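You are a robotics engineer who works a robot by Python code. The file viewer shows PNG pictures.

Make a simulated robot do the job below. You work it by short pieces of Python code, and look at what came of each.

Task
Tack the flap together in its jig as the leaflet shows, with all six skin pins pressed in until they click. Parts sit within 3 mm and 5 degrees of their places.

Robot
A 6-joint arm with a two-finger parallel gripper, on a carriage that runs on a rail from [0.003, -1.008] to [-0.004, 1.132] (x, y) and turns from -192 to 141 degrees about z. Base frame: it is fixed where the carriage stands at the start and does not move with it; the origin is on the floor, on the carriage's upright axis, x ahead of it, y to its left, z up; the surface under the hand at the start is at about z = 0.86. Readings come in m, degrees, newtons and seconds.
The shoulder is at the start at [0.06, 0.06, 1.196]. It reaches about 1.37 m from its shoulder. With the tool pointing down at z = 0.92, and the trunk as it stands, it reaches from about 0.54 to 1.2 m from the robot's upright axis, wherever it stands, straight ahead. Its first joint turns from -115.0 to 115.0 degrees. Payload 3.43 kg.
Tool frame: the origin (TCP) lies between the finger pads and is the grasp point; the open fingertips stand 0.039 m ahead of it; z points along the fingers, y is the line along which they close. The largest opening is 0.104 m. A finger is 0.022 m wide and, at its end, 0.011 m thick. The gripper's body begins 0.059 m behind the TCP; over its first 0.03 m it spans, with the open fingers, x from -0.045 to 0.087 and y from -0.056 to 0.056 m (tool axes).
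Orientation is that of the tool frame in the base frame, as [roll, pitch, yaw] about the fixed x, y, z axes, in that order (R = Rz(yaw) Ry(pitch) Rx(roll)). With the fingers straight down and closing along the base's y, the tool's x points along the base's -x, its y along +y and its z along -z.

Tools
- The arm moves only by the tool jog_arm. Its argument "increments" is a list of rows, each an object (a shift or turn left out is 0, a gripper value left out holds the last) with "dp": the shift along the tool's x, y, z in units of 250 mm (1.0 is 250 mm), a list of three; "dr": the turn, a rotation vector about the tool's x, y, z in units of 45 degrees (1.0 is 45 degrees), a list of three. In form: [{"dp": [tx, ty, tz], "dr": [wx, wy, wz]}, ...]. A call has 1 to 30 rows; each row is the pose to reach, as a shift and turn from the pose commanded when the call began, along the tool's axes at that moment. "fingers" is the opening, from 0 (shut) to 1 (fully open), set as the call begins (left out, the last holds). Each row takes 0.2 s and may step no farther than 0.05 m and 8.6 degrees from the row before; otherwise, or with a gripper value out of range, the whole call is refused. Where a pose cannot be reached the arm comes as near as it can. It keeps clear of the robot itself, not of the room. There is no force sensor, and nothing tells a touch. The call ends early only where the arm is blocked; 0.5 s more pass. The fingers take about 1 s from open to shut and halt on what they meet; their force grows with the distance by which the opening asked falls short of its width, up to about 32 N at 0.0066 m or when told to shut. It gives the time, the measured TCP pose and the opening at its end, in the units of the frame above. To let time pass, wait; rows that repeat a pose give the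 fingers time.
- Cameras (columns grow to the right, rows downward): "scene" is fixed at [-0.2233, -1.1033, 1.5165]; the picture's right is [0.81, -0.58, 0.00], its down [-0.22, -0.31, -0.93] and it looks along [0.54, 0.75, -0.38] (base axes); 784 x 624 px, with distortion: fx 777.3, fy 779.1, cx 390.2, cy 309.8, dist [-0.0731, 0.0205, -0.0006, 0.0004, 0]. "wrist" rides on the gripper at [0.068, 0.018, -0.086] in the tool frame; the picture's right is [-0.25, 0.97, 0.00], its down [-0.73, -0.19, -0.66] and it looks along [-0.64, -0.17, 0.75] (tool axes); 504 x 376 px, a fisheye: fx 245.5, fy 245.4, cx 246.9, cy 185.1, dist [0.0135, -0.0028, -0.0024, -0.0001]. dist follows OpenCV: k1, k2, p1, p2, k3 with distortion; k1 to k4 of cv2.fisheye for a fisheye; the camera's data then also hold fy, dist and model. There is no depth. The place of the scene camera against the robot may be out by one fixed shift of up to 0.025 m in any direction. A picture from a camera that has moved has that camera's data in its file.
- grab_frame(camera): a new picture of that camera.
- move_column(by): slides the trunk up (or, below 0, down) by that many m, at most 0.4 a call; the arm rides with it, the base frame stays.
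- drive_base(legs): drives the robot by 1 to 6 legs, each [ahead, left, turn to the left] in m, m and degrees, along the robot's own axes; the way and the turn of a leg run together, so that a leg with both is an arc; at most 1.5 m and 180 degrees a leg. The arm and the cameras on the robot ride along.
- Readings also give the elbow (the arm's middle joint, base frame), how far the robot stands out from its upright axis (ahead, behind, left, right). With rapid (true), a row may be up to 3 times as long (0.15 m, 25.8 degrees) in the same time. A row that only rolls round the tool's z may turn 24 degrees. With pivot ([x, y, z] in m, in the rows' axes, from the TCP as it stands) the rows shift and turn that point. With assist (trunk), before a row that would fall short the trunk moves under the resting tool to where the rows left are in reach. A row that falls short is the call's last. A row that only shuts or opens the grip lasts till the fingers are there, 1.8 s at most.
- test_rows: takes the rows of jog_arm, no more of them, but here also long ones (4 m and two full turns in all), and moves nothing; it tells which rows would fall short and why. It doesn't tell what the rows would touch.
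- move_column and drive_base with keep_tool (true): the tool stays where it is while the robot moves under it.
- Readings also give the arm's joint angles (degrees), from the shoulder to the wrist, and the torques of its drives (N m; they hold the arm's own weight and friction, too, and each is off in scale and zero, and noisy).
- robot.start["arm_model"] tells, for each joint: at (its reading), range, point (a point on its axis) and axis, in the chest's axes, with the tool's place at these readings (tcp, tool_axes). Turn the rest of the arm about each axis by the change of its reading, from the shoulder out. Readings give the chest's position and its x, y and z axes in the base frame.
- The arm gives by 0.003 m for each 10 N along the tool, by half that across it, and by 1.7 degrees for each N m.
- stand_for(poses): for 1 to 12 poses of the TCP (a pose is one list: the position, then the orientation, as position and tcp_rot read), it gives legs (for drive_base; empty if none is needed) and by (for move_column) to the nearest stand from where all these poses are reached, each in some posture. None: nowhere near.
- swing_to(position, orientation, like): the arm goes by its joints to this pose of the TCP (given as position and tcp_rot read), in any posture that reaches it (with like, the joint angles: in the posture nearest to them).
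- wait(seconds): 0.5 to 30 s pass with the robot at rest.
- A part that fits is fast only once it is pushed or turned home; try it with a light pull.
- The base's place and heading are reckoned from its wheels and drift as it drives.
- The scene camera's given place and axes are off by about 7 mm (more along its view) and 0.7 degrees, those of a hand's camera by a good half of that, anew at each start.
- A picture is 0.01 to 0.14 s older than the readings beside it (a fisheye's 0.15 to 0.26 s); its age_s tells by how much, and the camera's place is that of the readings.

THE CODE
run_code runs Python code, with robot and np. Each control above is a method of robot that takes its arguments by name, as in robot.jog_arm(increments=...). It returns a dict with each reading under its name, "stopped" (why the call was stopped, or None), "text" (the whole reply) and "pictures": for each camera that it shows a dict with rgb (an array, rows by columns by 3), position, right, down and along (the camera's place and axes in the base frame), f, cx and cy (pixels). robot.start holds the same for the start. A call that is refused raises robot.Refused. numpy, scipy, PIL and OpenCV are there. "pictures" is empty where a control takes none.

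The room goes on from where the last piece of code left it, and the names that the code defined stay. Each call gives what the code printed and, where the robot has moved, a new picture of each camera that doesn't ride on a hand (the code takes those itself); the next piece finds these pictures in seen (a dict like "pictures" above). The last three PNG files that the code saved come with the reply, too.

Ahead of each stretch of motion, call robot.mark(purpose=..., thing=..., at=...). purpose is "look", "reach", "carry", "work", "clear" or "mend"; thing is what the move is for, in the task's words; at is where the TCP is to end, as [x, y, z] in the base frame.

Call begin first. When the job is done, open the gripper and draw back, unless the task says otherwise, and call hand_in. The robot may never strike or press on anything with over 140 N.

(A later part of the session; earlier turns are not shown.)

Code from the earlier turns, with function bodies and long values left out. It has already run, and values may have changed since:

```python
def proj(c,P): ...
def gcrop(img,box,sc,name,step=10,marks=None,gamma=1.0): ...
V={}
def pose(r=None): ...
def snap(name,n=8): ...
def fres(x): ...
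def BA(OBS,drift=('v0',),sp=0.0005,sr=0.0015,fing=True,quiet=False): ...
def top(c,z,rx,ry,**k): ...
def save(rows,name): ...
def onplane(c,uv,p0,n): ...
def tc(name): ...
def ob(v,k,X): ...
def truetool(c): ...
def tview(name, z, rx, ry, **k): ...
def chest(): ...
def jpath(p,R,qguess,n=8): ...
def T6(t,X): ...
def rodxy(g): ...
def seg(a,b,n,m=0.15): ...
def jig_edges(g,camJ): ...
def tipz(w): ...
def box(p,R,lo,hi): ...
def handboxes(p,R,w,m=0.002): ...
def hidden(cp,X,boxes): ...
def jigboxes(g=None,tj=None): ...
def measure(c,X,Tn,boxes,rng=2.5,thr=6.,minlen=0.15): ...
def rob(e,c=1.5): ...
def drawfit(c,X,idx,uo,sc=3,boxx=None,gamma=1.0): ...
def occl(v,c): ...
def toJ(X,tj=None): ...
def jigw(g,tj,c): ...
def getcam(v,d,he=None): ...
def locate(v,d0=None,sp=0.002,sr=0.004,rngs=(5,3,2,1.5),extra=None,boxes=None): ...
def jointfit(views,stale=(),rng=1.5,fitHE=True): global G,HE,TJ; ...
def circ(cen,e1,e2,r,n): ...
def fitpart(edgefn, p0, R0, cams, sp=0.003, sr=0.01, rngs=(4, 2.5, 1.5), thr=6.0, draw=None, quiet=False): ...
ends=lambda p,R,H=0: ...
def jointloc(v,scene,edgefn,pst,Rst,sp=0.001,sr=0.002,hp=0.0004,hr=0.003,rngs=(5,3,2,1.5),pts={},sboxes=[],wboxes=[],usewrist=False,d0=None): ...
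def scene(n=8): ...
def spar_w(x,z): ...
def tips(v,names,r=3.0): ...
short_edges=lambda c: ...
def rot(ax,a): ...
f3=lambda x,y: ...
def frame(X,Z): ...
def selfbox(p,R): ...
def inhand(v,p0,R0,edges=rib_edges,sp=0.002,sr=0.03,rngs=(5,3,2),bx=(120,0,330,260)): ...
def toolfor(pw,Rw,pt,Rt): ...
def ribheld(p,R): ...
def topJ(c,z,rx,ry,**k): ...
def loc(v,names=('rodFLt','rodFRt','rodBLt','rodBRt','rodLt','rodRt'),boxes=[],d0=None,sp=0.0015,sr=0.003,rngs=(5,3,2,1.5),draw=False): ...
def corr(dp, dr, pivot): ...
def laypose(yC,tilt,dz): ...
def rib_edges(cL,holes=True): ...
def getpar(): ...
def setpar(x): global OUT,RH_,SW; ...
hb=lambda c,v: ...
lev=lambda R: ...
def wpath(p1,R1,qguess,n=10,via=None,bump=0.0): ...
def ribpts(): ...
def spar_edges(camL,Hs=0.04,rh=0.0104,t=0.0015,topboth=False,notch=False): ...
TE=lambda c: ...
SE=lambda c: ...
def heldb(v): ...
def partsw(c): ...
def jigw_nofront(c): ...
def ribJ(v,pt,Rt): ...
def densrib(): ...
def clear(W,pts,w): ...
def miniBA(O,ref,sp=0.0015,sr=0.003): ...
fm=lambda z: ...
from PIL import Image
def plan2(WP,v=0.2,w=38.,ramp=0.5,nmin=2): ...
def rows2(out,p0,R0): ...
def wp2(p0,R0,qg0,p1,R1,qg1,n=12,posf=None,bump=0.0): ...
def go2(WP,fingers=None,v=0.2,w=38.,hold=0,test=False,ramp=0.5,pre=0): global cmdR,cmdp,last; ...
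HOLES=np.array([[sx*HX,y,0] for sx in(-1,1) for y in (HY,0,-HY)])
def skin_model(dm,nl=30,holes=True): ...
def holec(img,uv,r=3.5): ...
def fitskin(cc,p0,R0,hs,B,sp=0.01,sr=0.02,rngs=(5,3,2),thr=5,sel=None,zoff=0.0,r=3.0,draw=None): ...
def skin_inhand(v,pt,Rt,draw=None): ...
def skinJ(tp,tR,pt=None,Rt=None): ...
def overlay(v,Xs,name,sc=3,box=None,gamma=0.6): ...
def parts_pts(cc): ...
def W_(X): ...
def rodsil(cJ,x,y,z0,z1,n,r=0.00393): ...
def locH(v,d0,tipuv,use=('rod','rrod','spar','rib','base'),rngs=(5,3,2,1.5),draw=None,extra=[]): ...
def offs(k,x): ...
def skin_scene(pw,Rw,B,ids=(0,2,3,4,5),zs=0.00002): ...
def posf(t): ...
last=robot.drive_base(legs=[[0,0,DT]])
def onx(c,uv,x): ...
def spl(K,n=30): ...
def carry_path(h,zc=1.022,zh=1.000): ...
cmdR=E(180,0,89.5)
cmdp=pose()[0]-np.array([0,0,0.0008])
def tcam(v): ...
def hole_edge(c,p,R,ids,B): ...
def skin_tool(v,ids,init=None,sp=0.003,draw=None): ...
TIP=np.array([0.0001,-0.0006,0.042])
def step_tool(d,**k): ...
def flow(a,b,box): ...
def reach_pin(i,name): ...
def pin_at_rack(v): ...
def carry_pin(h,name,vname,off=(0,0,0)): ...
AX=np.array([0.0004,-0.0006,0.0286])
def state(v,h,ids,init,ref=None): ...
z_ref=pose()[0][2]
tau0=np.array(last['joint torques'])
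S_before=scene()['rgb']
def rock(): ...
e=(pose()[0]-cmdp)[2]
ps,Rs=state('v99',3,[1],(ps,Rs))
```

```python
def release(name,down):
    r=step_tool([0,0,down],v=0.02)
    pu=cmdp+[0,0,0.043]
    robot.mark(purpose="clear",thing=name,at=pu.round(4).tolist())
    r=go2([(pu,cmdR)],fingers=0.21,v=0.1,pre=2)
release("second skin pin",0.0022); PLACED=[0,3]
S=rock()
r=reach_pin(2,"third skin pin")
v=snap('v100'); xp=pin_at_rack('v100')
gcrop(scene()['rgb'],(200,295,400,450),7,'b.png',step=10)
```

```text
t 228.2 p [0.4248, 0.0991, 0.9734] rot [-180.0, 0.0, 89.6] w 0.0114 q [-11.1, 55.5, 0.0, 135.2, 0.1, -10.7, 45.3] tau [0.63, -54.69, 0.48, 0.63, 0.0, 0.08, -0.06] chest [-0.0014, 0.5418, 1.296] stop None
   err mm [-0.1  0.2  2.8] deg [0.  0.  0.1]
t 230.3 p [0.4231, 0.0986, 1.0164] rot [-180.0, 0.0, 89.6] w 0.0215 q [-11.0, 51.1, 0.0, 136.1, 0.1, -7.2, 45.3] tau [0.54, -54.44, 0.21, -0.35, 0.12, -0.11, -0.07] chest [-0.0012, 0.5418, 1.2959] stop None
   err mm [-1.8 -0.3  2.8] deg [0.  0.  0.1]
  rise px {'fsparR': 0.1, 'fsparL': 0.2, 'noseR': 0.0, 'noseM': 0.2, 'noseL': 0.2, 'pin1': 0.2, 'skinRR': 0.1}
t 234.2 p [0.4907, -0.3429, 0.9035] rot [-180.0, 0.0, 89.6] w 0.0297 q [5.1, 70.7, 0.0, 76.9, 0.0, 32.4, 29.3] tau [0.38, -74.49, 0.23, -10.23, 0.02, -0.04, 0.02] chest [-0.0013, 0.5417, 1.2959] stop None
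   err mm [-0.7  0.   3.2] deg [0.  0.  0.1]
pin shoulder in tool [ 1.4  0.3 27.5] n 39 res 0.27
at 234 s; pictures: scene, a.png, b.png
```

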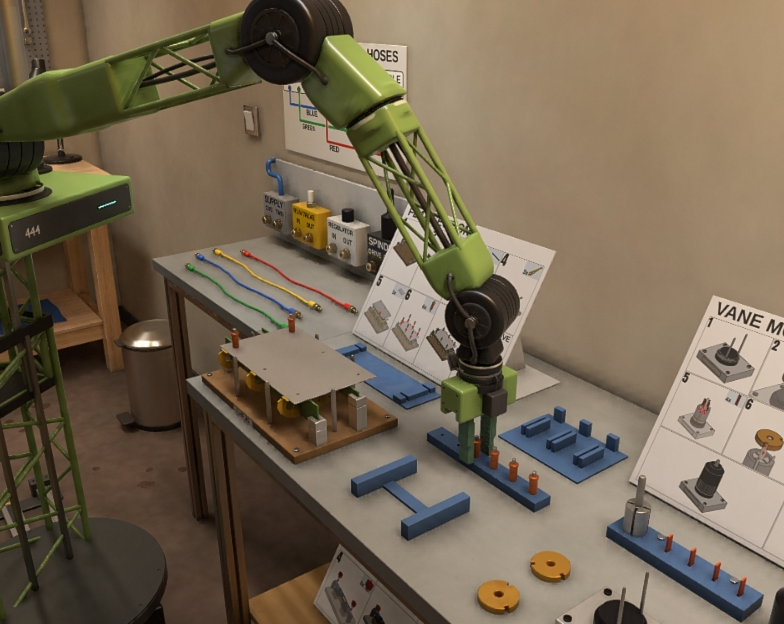

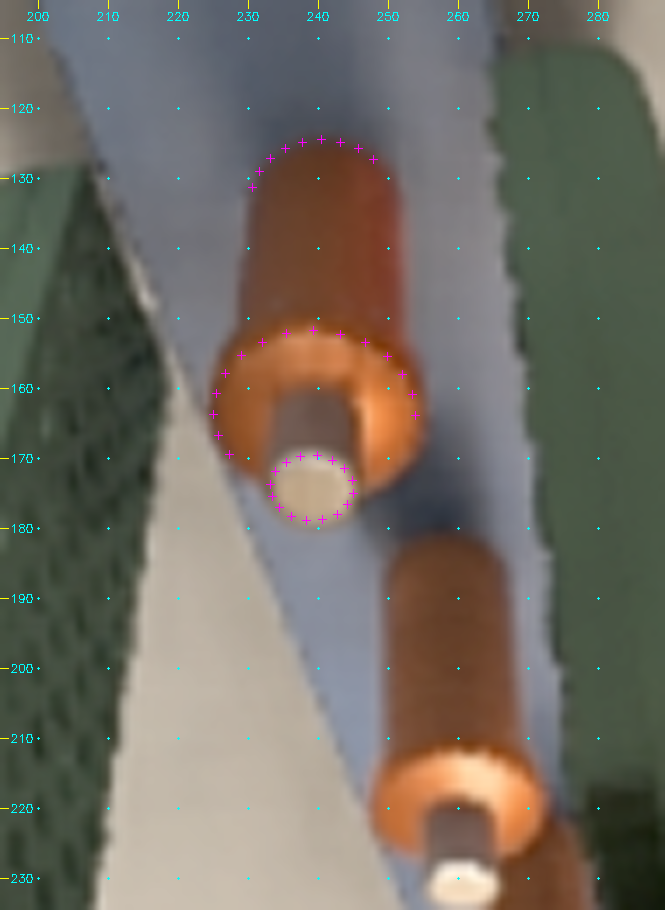

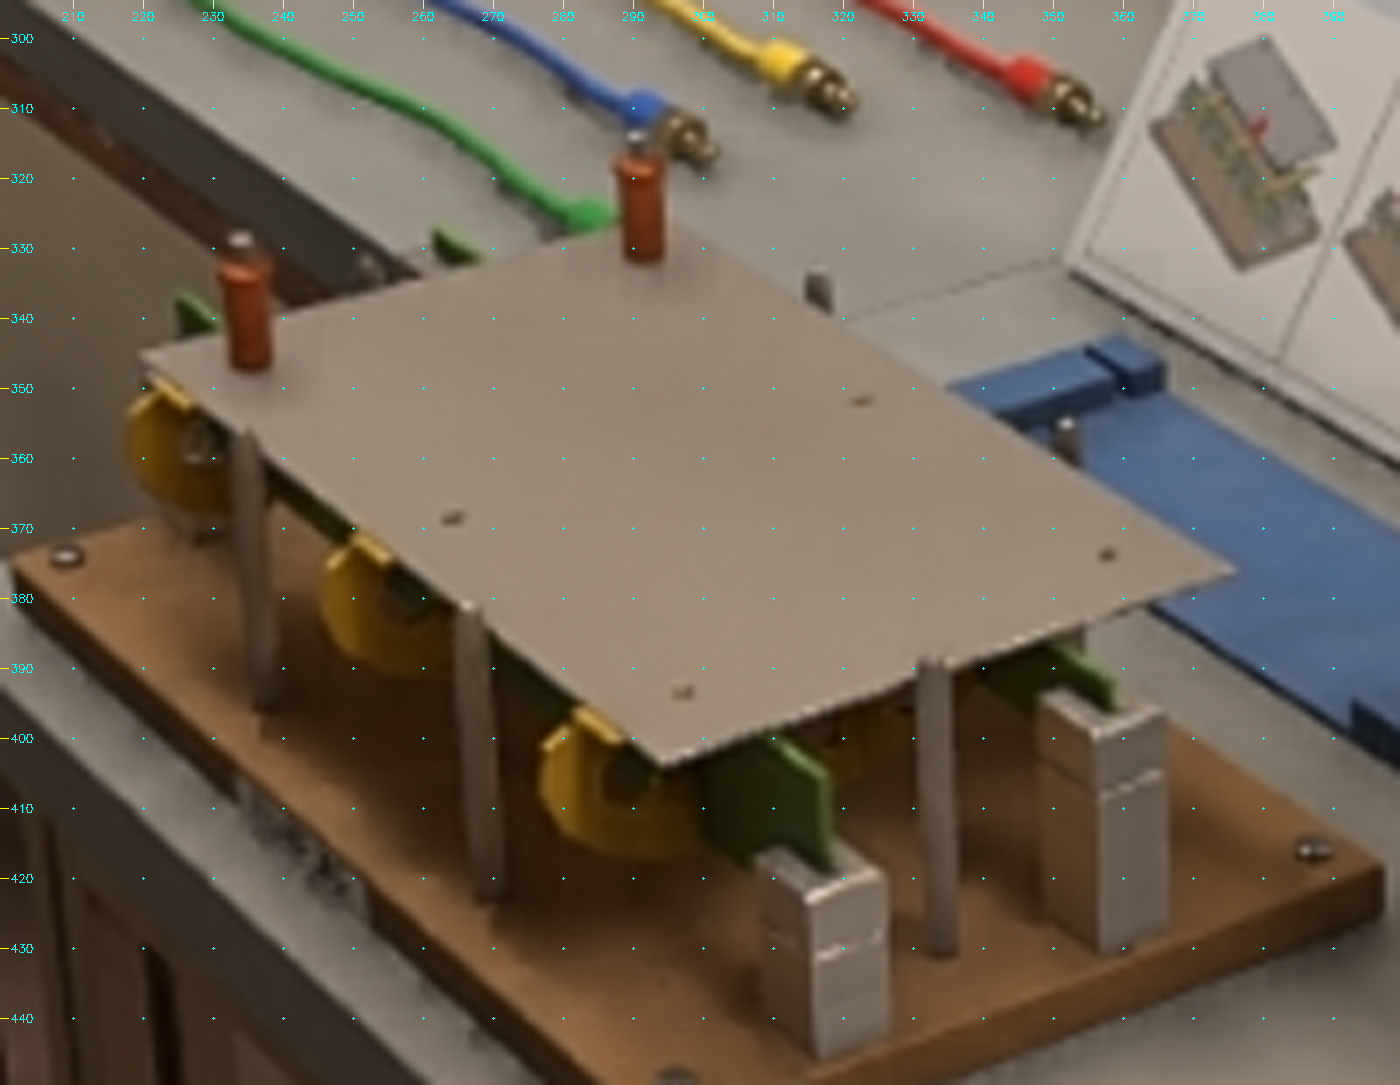

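```python
def hover_report(v,h,ids):
    ps,Rs=skin_tool(v,ids,draw='b.png'); ct=tcam(v); h0=ps+Rs@HOLES[h]
    uv=holec(V[v]['rgb'],proj(ct,h0[None])[0],5.0)
    print('hole in tool',(h0*1000).round(1),'px',proj(ct,h0[None])[0].round(1),'centroid',uv.round(1))
    print('pin shift vs first: button',flow('v88',v,(230,165,245,183)),'collar',flow('v88',v,(229,148,244,166)))
    gcrop(V[v]['rgb'],(215,100,265,190),12,'a.png',step=10,gamma=0.8,marks=proj(ct,np.vstack([circ(h0,Rs[:,0],Rs[:,1],0.0025,10)[0],TIP])))
    return ps,Rs,h0
carry_pin(1,"third skin pin",'v101',off=(-0.001,-0.001,-0.001))
ps,Rs,h0=hover_report('v101',1,[1,4,5])
```

```text
t 236.0 p [0.491, -0.3429, 0.9033] rot [179.9, 0.0, 89.6] w 0.0115 q [5.1, 70.7, 0.0, 76.9, 0.1, 32.4, 29.2] tau [1.58, -74.33, 0.05, -10.27, -0.1, 0.12, -0.1] chest [-0.0012, 0.5417, 1.2959] stop None
   err mm [-0.4  0.   3. ] deg [-0.  -0.1  0.1]
t 239.9 p [0.3084, -0.0117, 0.9945] rot [-180.0, 0.0, 89.6] w 0.0115 q [5.2, 53.1, 0.0, 133.3, 0.1, -6.5, 29.1] tau [0.4, -56.46, 0.54, -0.26, 0.02, 0.0, -0.09] chest [-0.0013, 0.5417, 1.2959] stop None
   err mm [-0.5  0.4  1. ] deg [0.  0.  0.1]
v101 n 89 hole pts 39 res 0.12 d [ 0.3 -1.5 -1.4] [-0.65  0.1  -0.33] sd [0.11 0.1  0.19] normal [-0.0033 -0.013  -0.9999]
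hole in tool [ 1.2  0.3 51.3] px [241.3 115.2] centroid [241.4 115.1]
pin shift vs first: button [0.1  0.22 0.98] collar [-0.32  0.06  0.94]
at 240 s; pictures: scene, b.png, a.png
```

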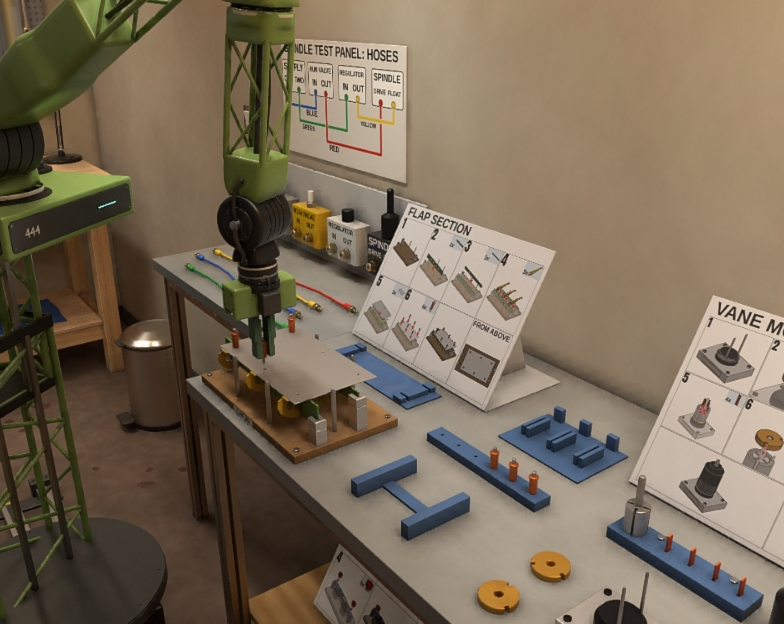

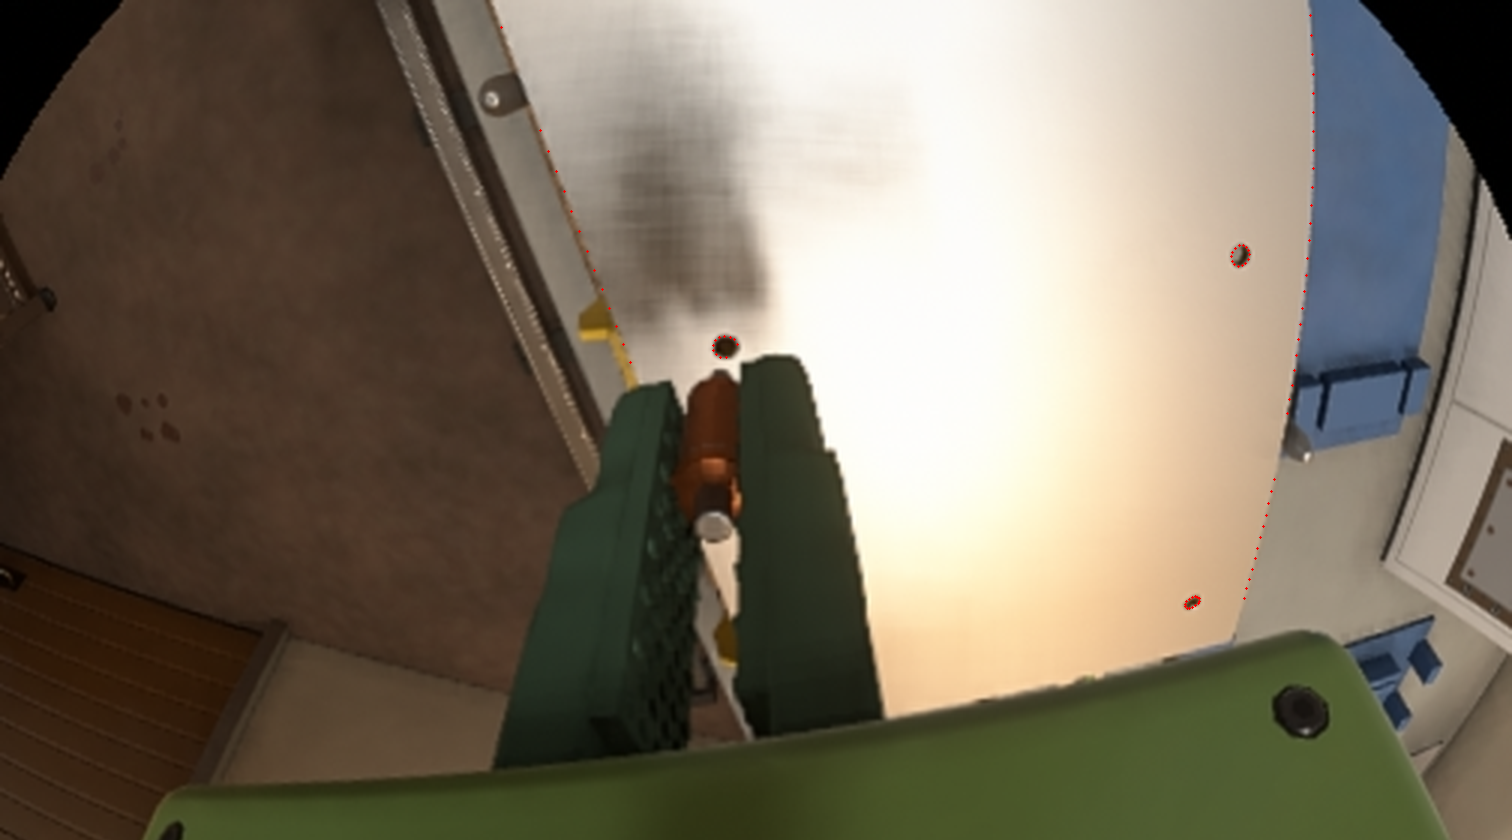

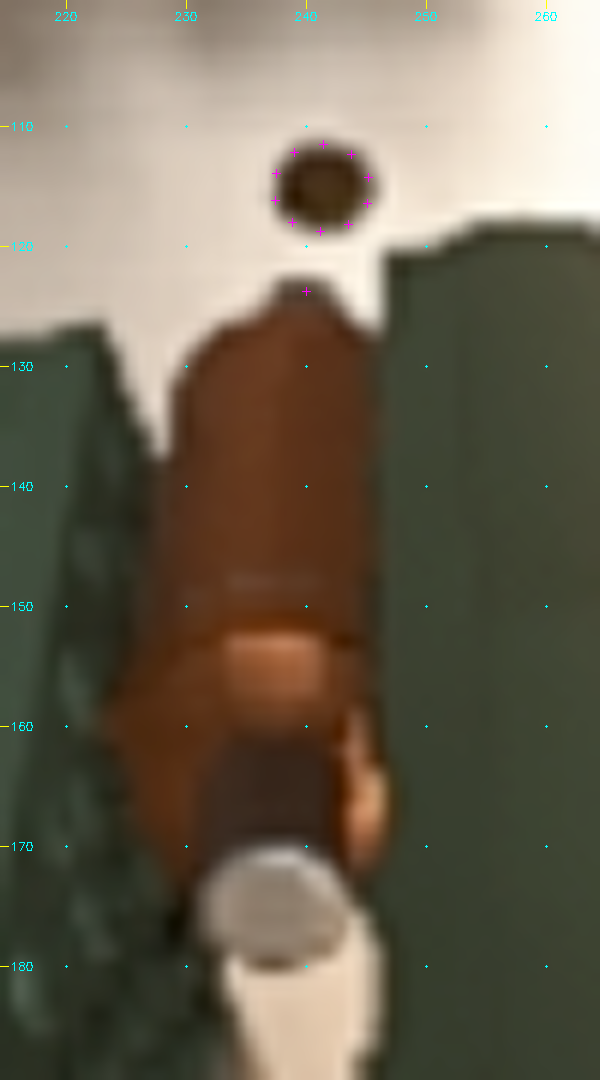

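```python
def press(name,h,ids,vn,extra=0.0068):
    global z_ref,tau0,S_before,ps,Rs,e_ref
    z_ref=pose()[0][2]; tau0=np.array(last['joint torques']); S_before=scene()['rgb']; e_ref=(pose()[0]-cmdp)[2]
    D=h0-AX
    robot.mark(purpose="work",thing=name,at=(pose()[0]+cmdR@D).round(4).tolist())
    r=go2([(cmdp+cmdR@np.array([D[0],D[1],0.006]),cmdR),(cmdp+cmdR@(D+[0,0,extra]),cmdR)],v=0.025,hold=3)
    snap(vn); print('expected travel %.1f'%(D[2]*1000))
    ps,Rs=state(vn,h,ids,(ps-D,Rs)); rock()
press("third skin pin",1,[4,5],'v102')
```

```text
t 242.4 p [0.309, -0.0105, 0.9723] rot [179.9, 0.1, 89.6] w 0.0115 q [5.1, 55.4, 0.0, 132.9, -0.3, -8.4, 29.5] tau [0.39, -46.97, 0.61, 0.55, 0.12, 0.25, -0.02] chest [-0.0016, 0.5422, 1.2959] stop None
   err mm [-0.8  0.8  8.3] deg [-0.1 -0.1  0.1]
expected travel 22.7
v102 n 54 hole pts 14 res 0.12 d [ 0.5 -0.5 -0.1] [-0.41 -0.18  0.29] sd [0.19 0.2  0.19] normal [-0.0002 -0.0202 -0.9998]
  hole in tool [ 1.2 -1.1 28.9] travel 22.2 dtau [-0.   9.5  0.8] button [0.06 0.53 0.98]
  rise px {'fsparR': -0.0, 'fsparL': -0.0, 'noseR': -0.2, 'noseM': 0.2, 'noseL': -0.1, 'pin1': -0.1, 'skinRR': 0.3}
at 242 s; pictures: scene
```

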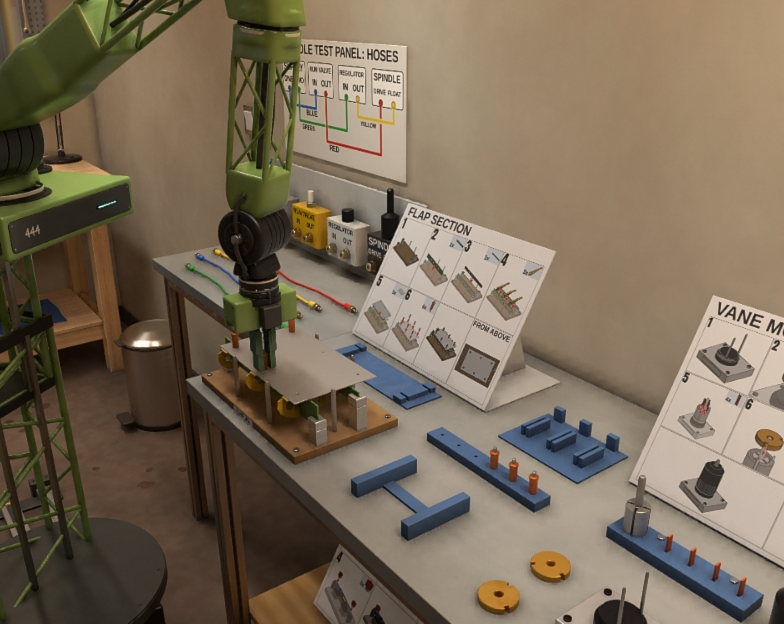

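```python
def pull(h,ids,vn,vprev,lift=0.0022,neutral=0.0022):
    global ps,Rs,z_pressed
    z_pressed=pose()[0][2]; e=(pose()[0]-cmdp)[2]
    r=step_tool([0,0,-(e-neutral+lift)],v=0.03,hold=3)
    snap(vn); print('hand rose %.1f'%((pose()[0][2]-z_pressed)*1000))
    ps,Rs=state(vn,h,ids,(ps,Rs)); rock()
    Image.fromarray(np.vstack([V[vprev]['rgb'][:220,60:],V[vn]['rgb'][:220,60:]])).resize((1332,1320),Image.LANCZOS).save('a.png')
pull(1,[4,5],'v103','v102')
print('rib nose in picture',flow('v102','v103',(182,105,205,145)),'rod',flow('v102','v103',(140,20,175,50)))
```

```text
t 243.7 p [0.3076, -0.0113, 0.9745] rot [-179.9, 0.0, 89.6] w 0.0115 q [5.0, 55.3, 0.0, 132.8, 0.5, -8.1, 28.8] tau [0.72, -58.0, 0.45, -0.1, -0.01, -0.17, -0.01] chest [-0.0013, 0.5416, 1.2959] stop None
   err mm [-2.2  0.   2.2] deg [0.  0.1 0.1]
hand rose 2.2
v103 n 54 hole pts 13 res 0.12 d [0.1 0.  0.9] [ 0.55 -0.06 -0.14] sd [0.18 0.21 0.18] normal [ 0.0009 -0.0105 -0.9999]
  hole in tool [ 1.2 -1.  29.2] travel 20.0 dtau [ 0.3 -1.5  0.2] button [-0.02  0.37  0.98]
  rise px {'fsparR': 0.1, 'fsparL': 0.5, 'noseR': 0.5, 'noseM': 0.7, 'noseL': 0.7, 'pin1': 0.5, 'skinRR': -0.1}
rib nose in picture [0.06 0.09 0.95] rod [-0.46 -0.61  0.99]
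at 244 s; pictures: scene, a.png
```

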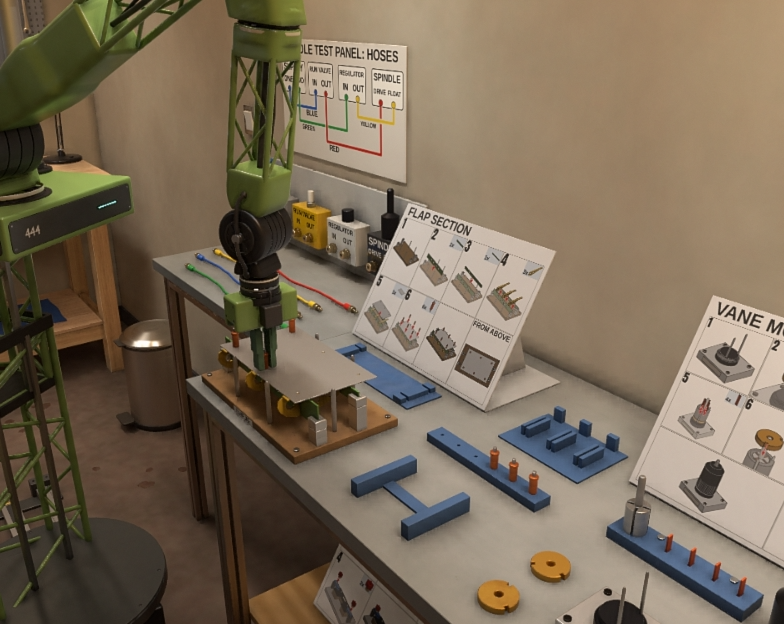

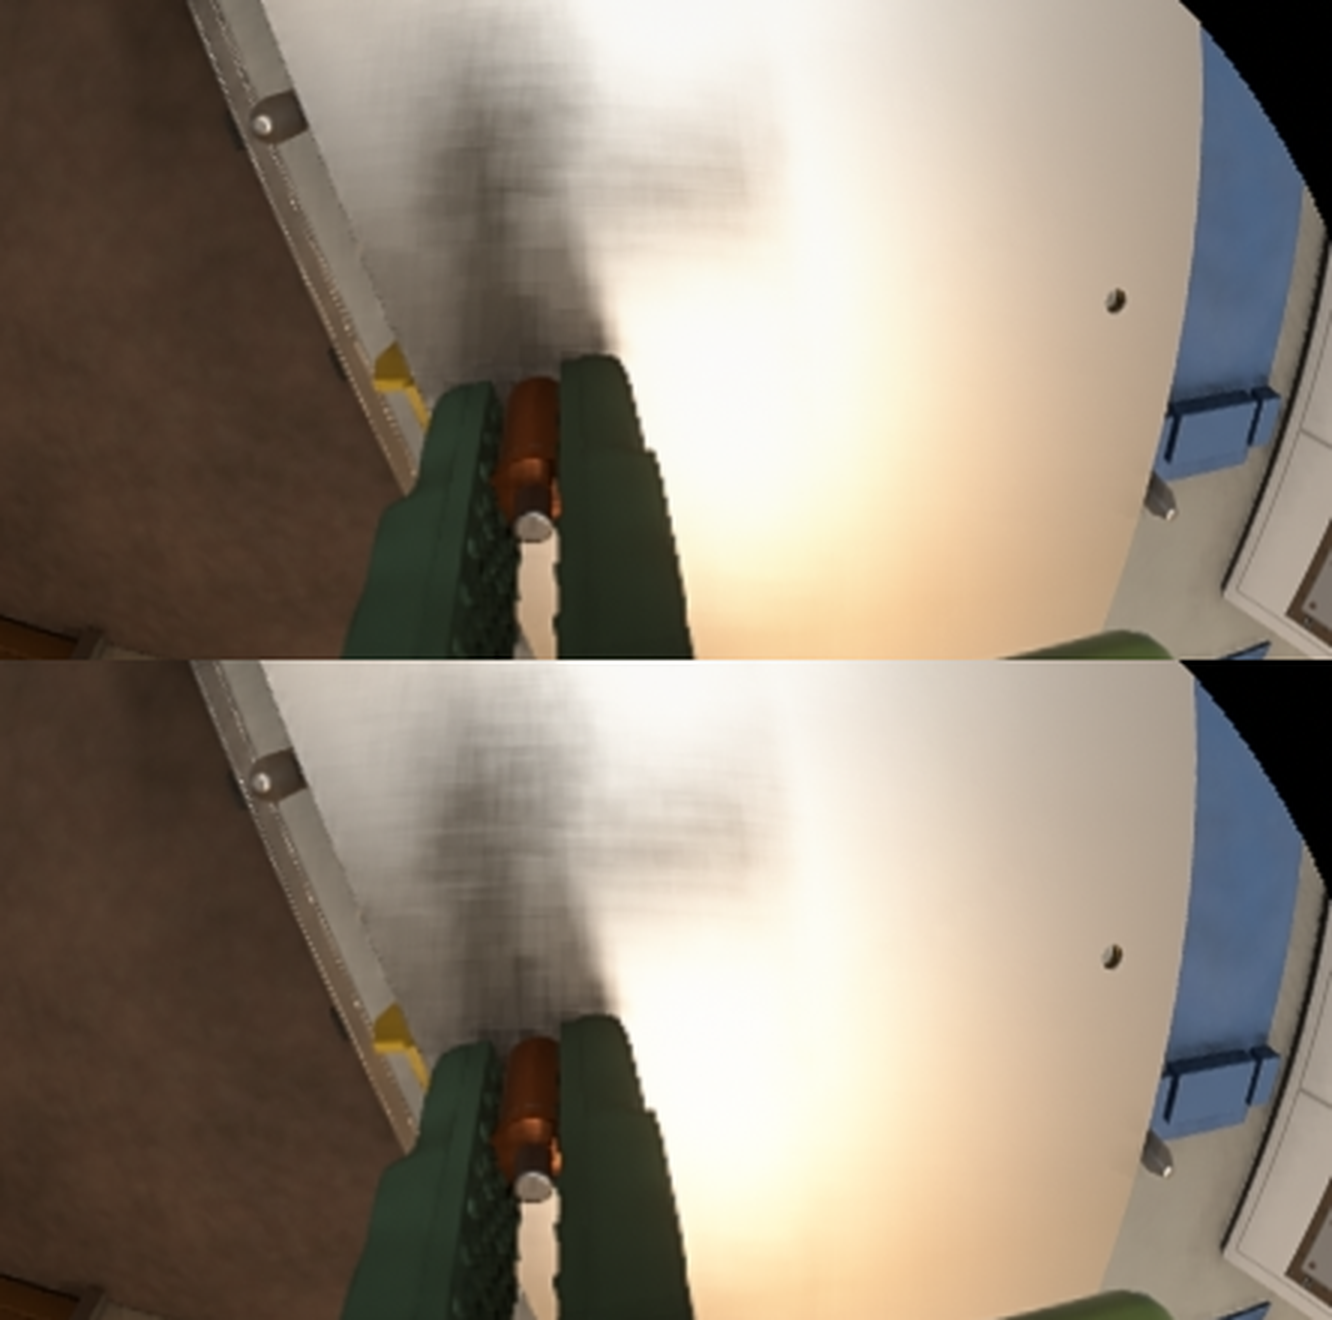

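```python
release("third skin pin",0.003); PLACED=[0,3,1]
S=rock()
r=reach_pin(3,"fourth skin pin")
v=snap('v104'); xp=pin_at_rack('v104')
gcrop(scene()['rgb'],(200,295,400,450),7,'b.png',step=10)
```

```text
t 244.2 p [0.3094, -0.0105, 0.9724] rot [-180.0, 0.0, 89.6] w 0.0115 q [5.1, 55.4, 0.0, 132.8, 0.2, -8.2, 29.1] tau [0.09, -54.42, 0.46, -0.42, -0.15, -0.17, 0.06] chest [-0.0013, 0.5417, 1.296] stop None
   err mm [-0.4  0.8  3.1] deg [0.  0.  0.1]
t 246.3 p [0.308, -0.011, 1.014] rot [-180.0, 0.0, 89.6] w 0.0215 q [5.1, 51.2, 0.0, 133.6, 0.3, -4.9, 29.0] tau [0.81, -54.84, 0.21, -1.18, -0.07, 0.07, 0.01] chest [-0.0013, 0.5417, 1.2959] stop None
   err mm [-1.8  0.3  1.7] deg [0.  0.  0.1]
  rise px {'fsparR': 0.1, 'fsparL': -0.1, 'noseR': -0.0, 'noseM': -0.1, 'noseL': -0.1, 'pin1': -0.0, 'skinRR': 0.1}
t 250.0 p [0.4905, -0.3832, 0.9042] rot [-180.0, 0.0, 89.6] w 0.0298 q [6.2, 72.7, 0.0, 70.0, 0.0, 37.2, 28.2] tau [0.68, -76.23, 0.49, -11.12, 0.04, -0.05, -0.01] chest [-0.0013, 0.5417, 1.2959] stop None
   err mm [-1.3 -0.3  3.9] deg [0.  0.  0.1]
pin shoulder in tool [ 1.4 -0.  28.7] n 38 res 0.25
at 250 s; pictures: scene, a.png, b.png
```

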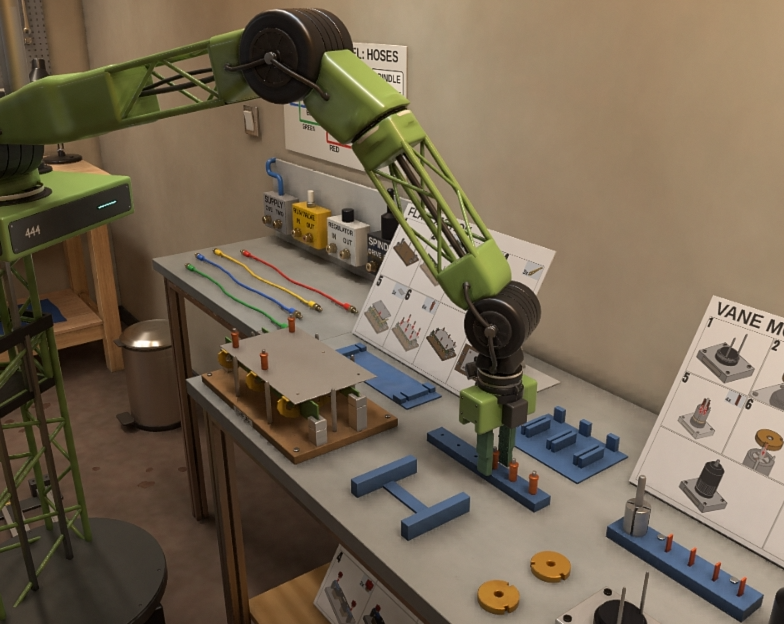

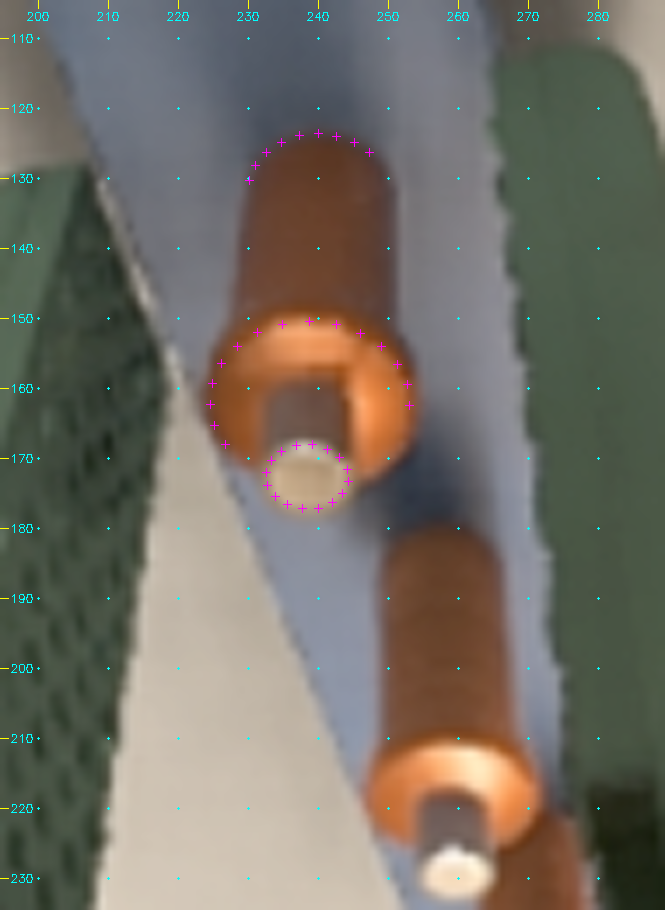

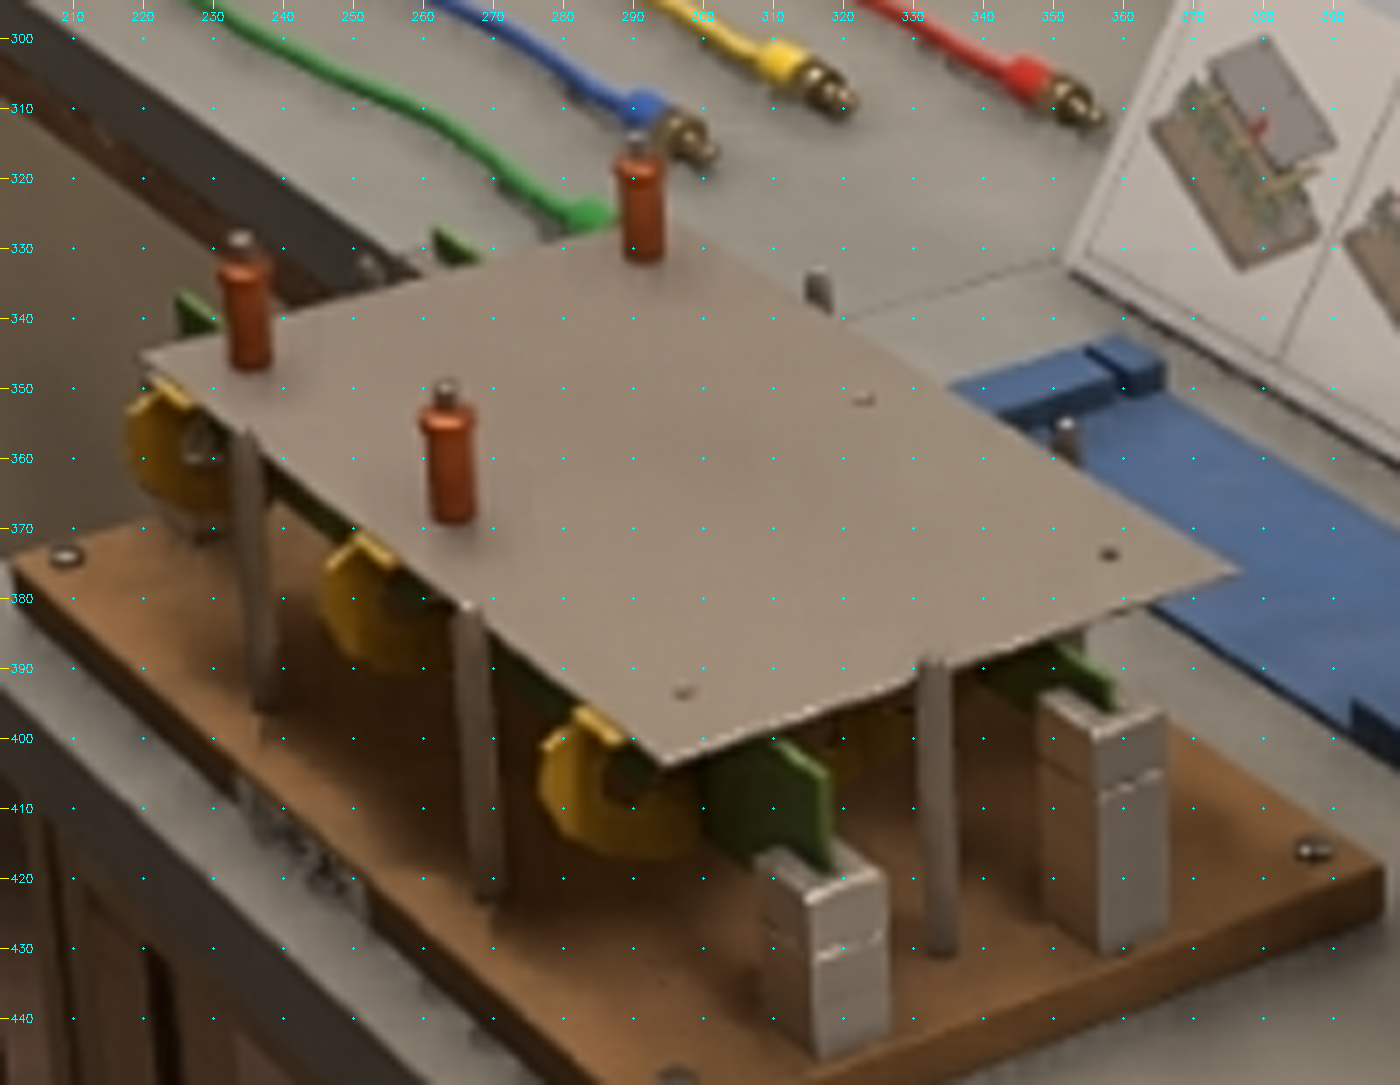

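```python
carry_pin(4,"fourth skin pin",'v105',off=(0.0,-0.0005,0.0))
ps,Rs,h0=hover_report('v105',4,[4,2])
```

```text
t 251.4 p [0.4905, -0.3831, 0.9042] rot [-180.0, 0.0, 89.6] w 0.0116 q [6.2, 72.7, 0.0, 70.0, 0.0, 37.2, 28.2] tau [0.48, -76.27, 0.56, -11.2, 0.04, 0.01, 0.0] chest [-0.0013, 0.5417, 1.2959] stop None
   err mm [-1.3 -0.2  3.9] deg [0.  0.  0.1]
t 255.3 p [0.4243, -0.0106, 0.9956] rot [-180.0, 0.0, 89.6] w 0.0116 q [-4.0, 53.4, 0.0, 125.3, -0.5, 1.2, 38.9] tau [0.84, -58.48, 0.24, -2.45, -0.06, 0.01, 0.03] chest [-0.0012, 0.5417, 1.2959] stop None
   err mm [-1.6  0.5  2.1] deg [0.  0.  0.1]
v105 n 60 hole pts 12 res 0.12 d [ 1.5 -0.3 -0.4] [-0.59 -0.14 -0.15] sd [0.35 0.14 0.65] normal [ 0.0022 -0.0108 -0.9999]
hole in tool [ 2.1  0.6 50.4] px [241.4 114.4] centroid [241.3 114.5]
pin shift vs first: button [ 0.   -1.19  0.98] collar [-0.16 -1.01  0.92]
at 255 s; pictures: scene, b.png, a.png
```

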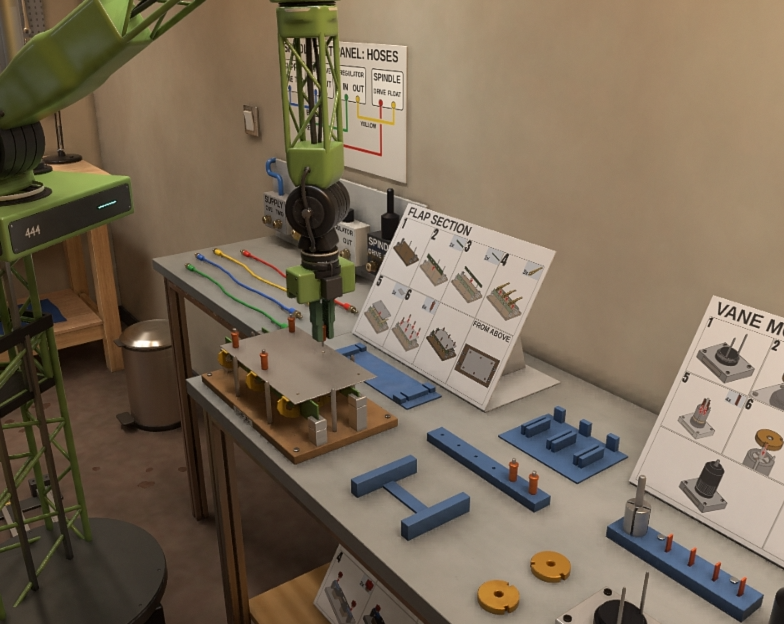

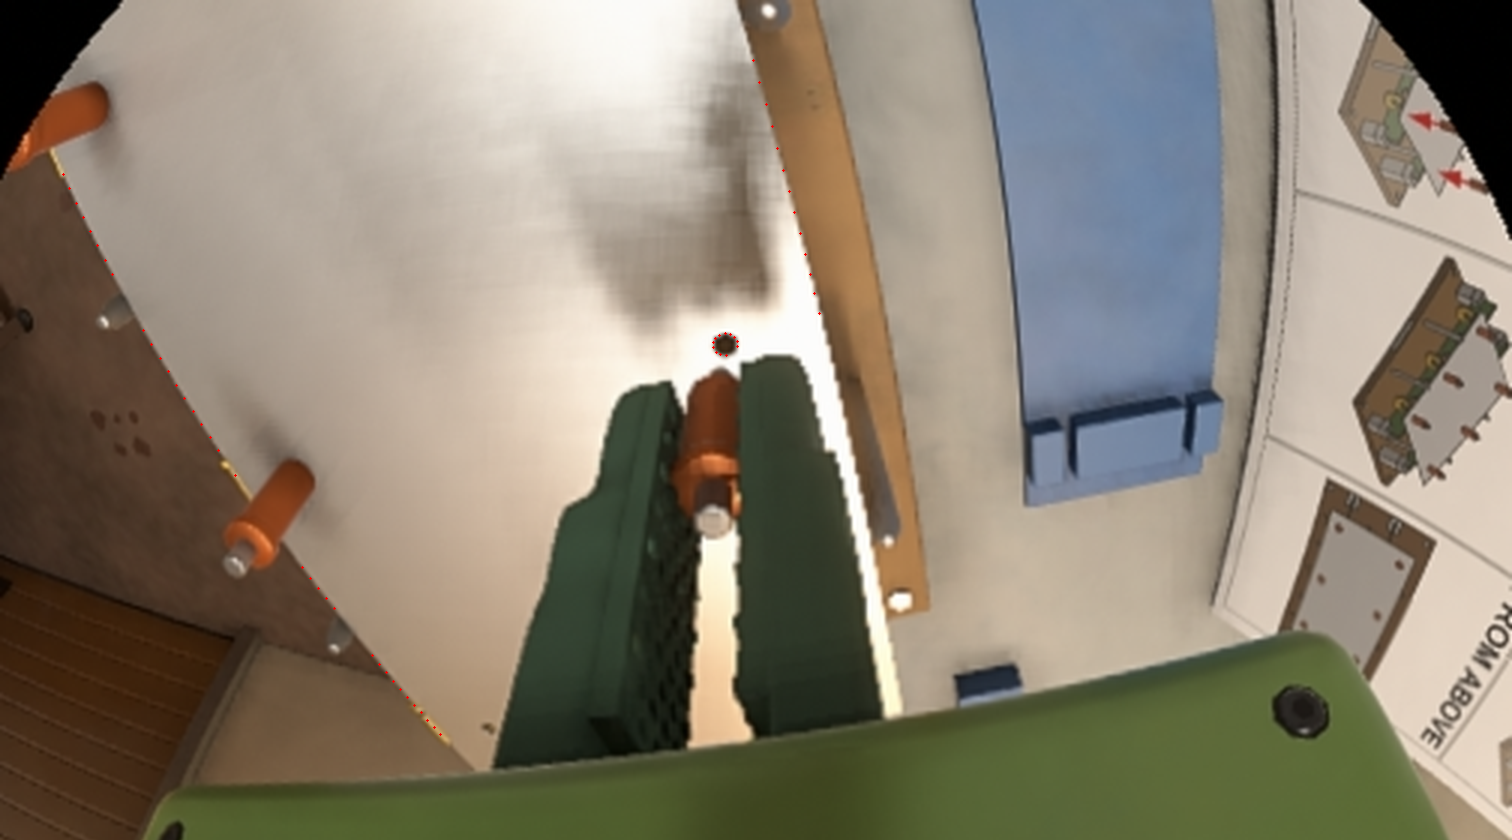

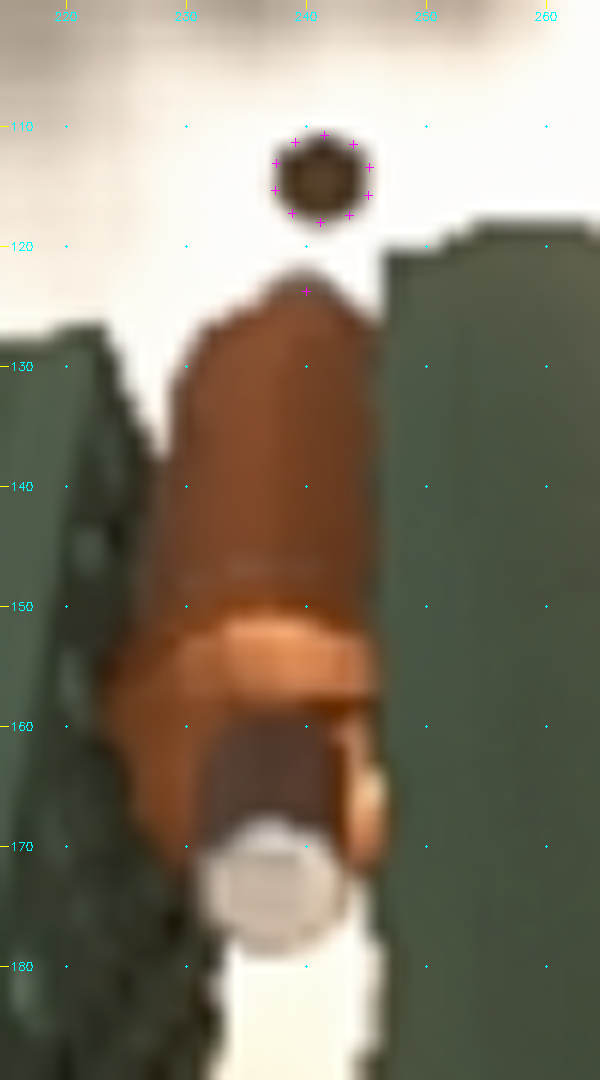

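```python
AX=np.array([0.00045,-0.0006,0.0295]); h0=np.array([0.00185,0.0005,0.0509])
press("fourth skin pin",4,[2],'v106',extra=0.0035)
```

```text
t 257.6 p [0.4245, -0.01, 0.9736] rot [-180.0, 0.0, 89.7] w 0.0116 q [-4.2, 55.5, 0.0, 124.9, -0.4, -0.3, 38.9] tau [-0.44, -54.14, 0.37, -2.45, -0.07, -0.38, 0.05] chest [-0.0016, 0.542, 1.2959] stop None
   err mm [-2.5 -0.3  5. ] deg [0.  0.  0.2]
expected travel 21.4
v106 n 34 hole pts 0 res 0.02 d [ 0.   0.2 -5. ] [ 0.31 -0.2   0.03] sd [3.   0.19 1.29] normal [ 0.0056 -0.0055 -1.    ]
  hole in tool [ 0.7 -0.2 24.3] travel 22.0 dtau [-1.3  4.3  0. ] button [-0.07 -1.37  0.97]
  rise px {'fsparR': 0.1, 'fsparL': 1.6, 'noseR': 2.3, 'noseM': 2.6, 'noseL': 2.8, 'pin1': 2.1, 'skinRR': -0.5}
at 258 s; pictures: scene
```

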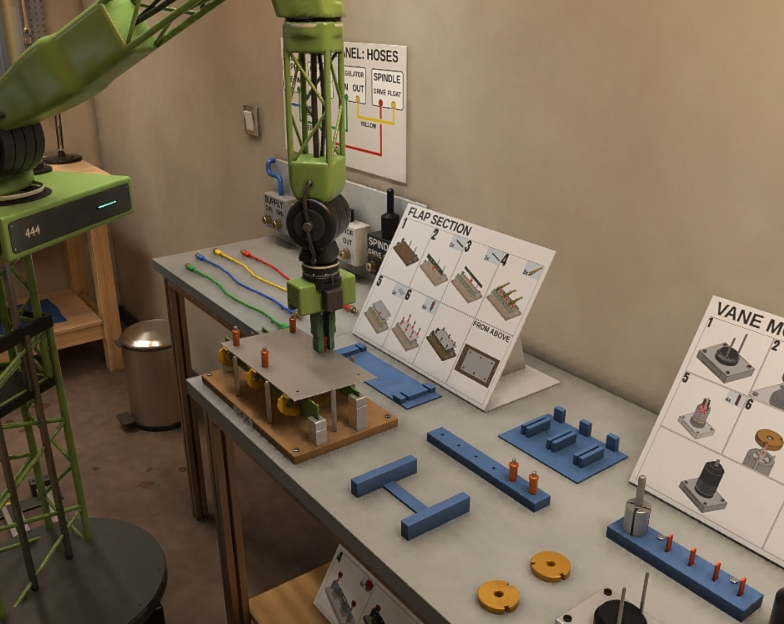

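```python
r=step_tool([0,0,0.0042],v=0.02,hold=3)
v=snap('v107'); print('travel %.1f'%((z_ref-pose()[0][2])*1000),(np.array(last['joint torques'])-tau0).round(1)[[0,1,3]]); S=rock()
for nm,bx in {'front pin':(52,165,100,222),'rod':(288,170,310,205),'button':(230,165,245,183)}.items(): print(nm,flow('v106','v107',bx))
Image.fromarray(np.vstack([V['v106']['rgb'][:250,:380],V['v107']['rgb'][:250,:380]])).resize((1140,1500),Image.LANCZOS).save('a.png')
```

```text
t 258.9 p [0.426, -0.0105, 0.9721] rot [-180.0, 0.0, 89.6] w 0.0116 q [-4.2, 55.6, 0.0, 124.8, 1.1, -0.4, 37.4] tau [-2.46, -49.13, 0.34, -1.6, 0.06, -0.1, -0.01] chest [-0.0018, 0.5421, 1.296] stop None
   err mm [-1.  -0.8  7.7] deg [0.  0.  0.1]
travel 23.5 [-3.3  9.3  0.8]
  rise px {'fsparR': 0.2, 'fsparL': 1.7, 'noseR': 3.1, 'noseM': 2.7, 'noseL': 3.1, 'pin1': 2.3, 'skinRR': -0.8}
front pin [-0.71  1.95  0.99]
rod [0.18 1.21 0.99]
button [0.02 0.02 1.  ]
at 259 s; pictures: scene, a.png
```

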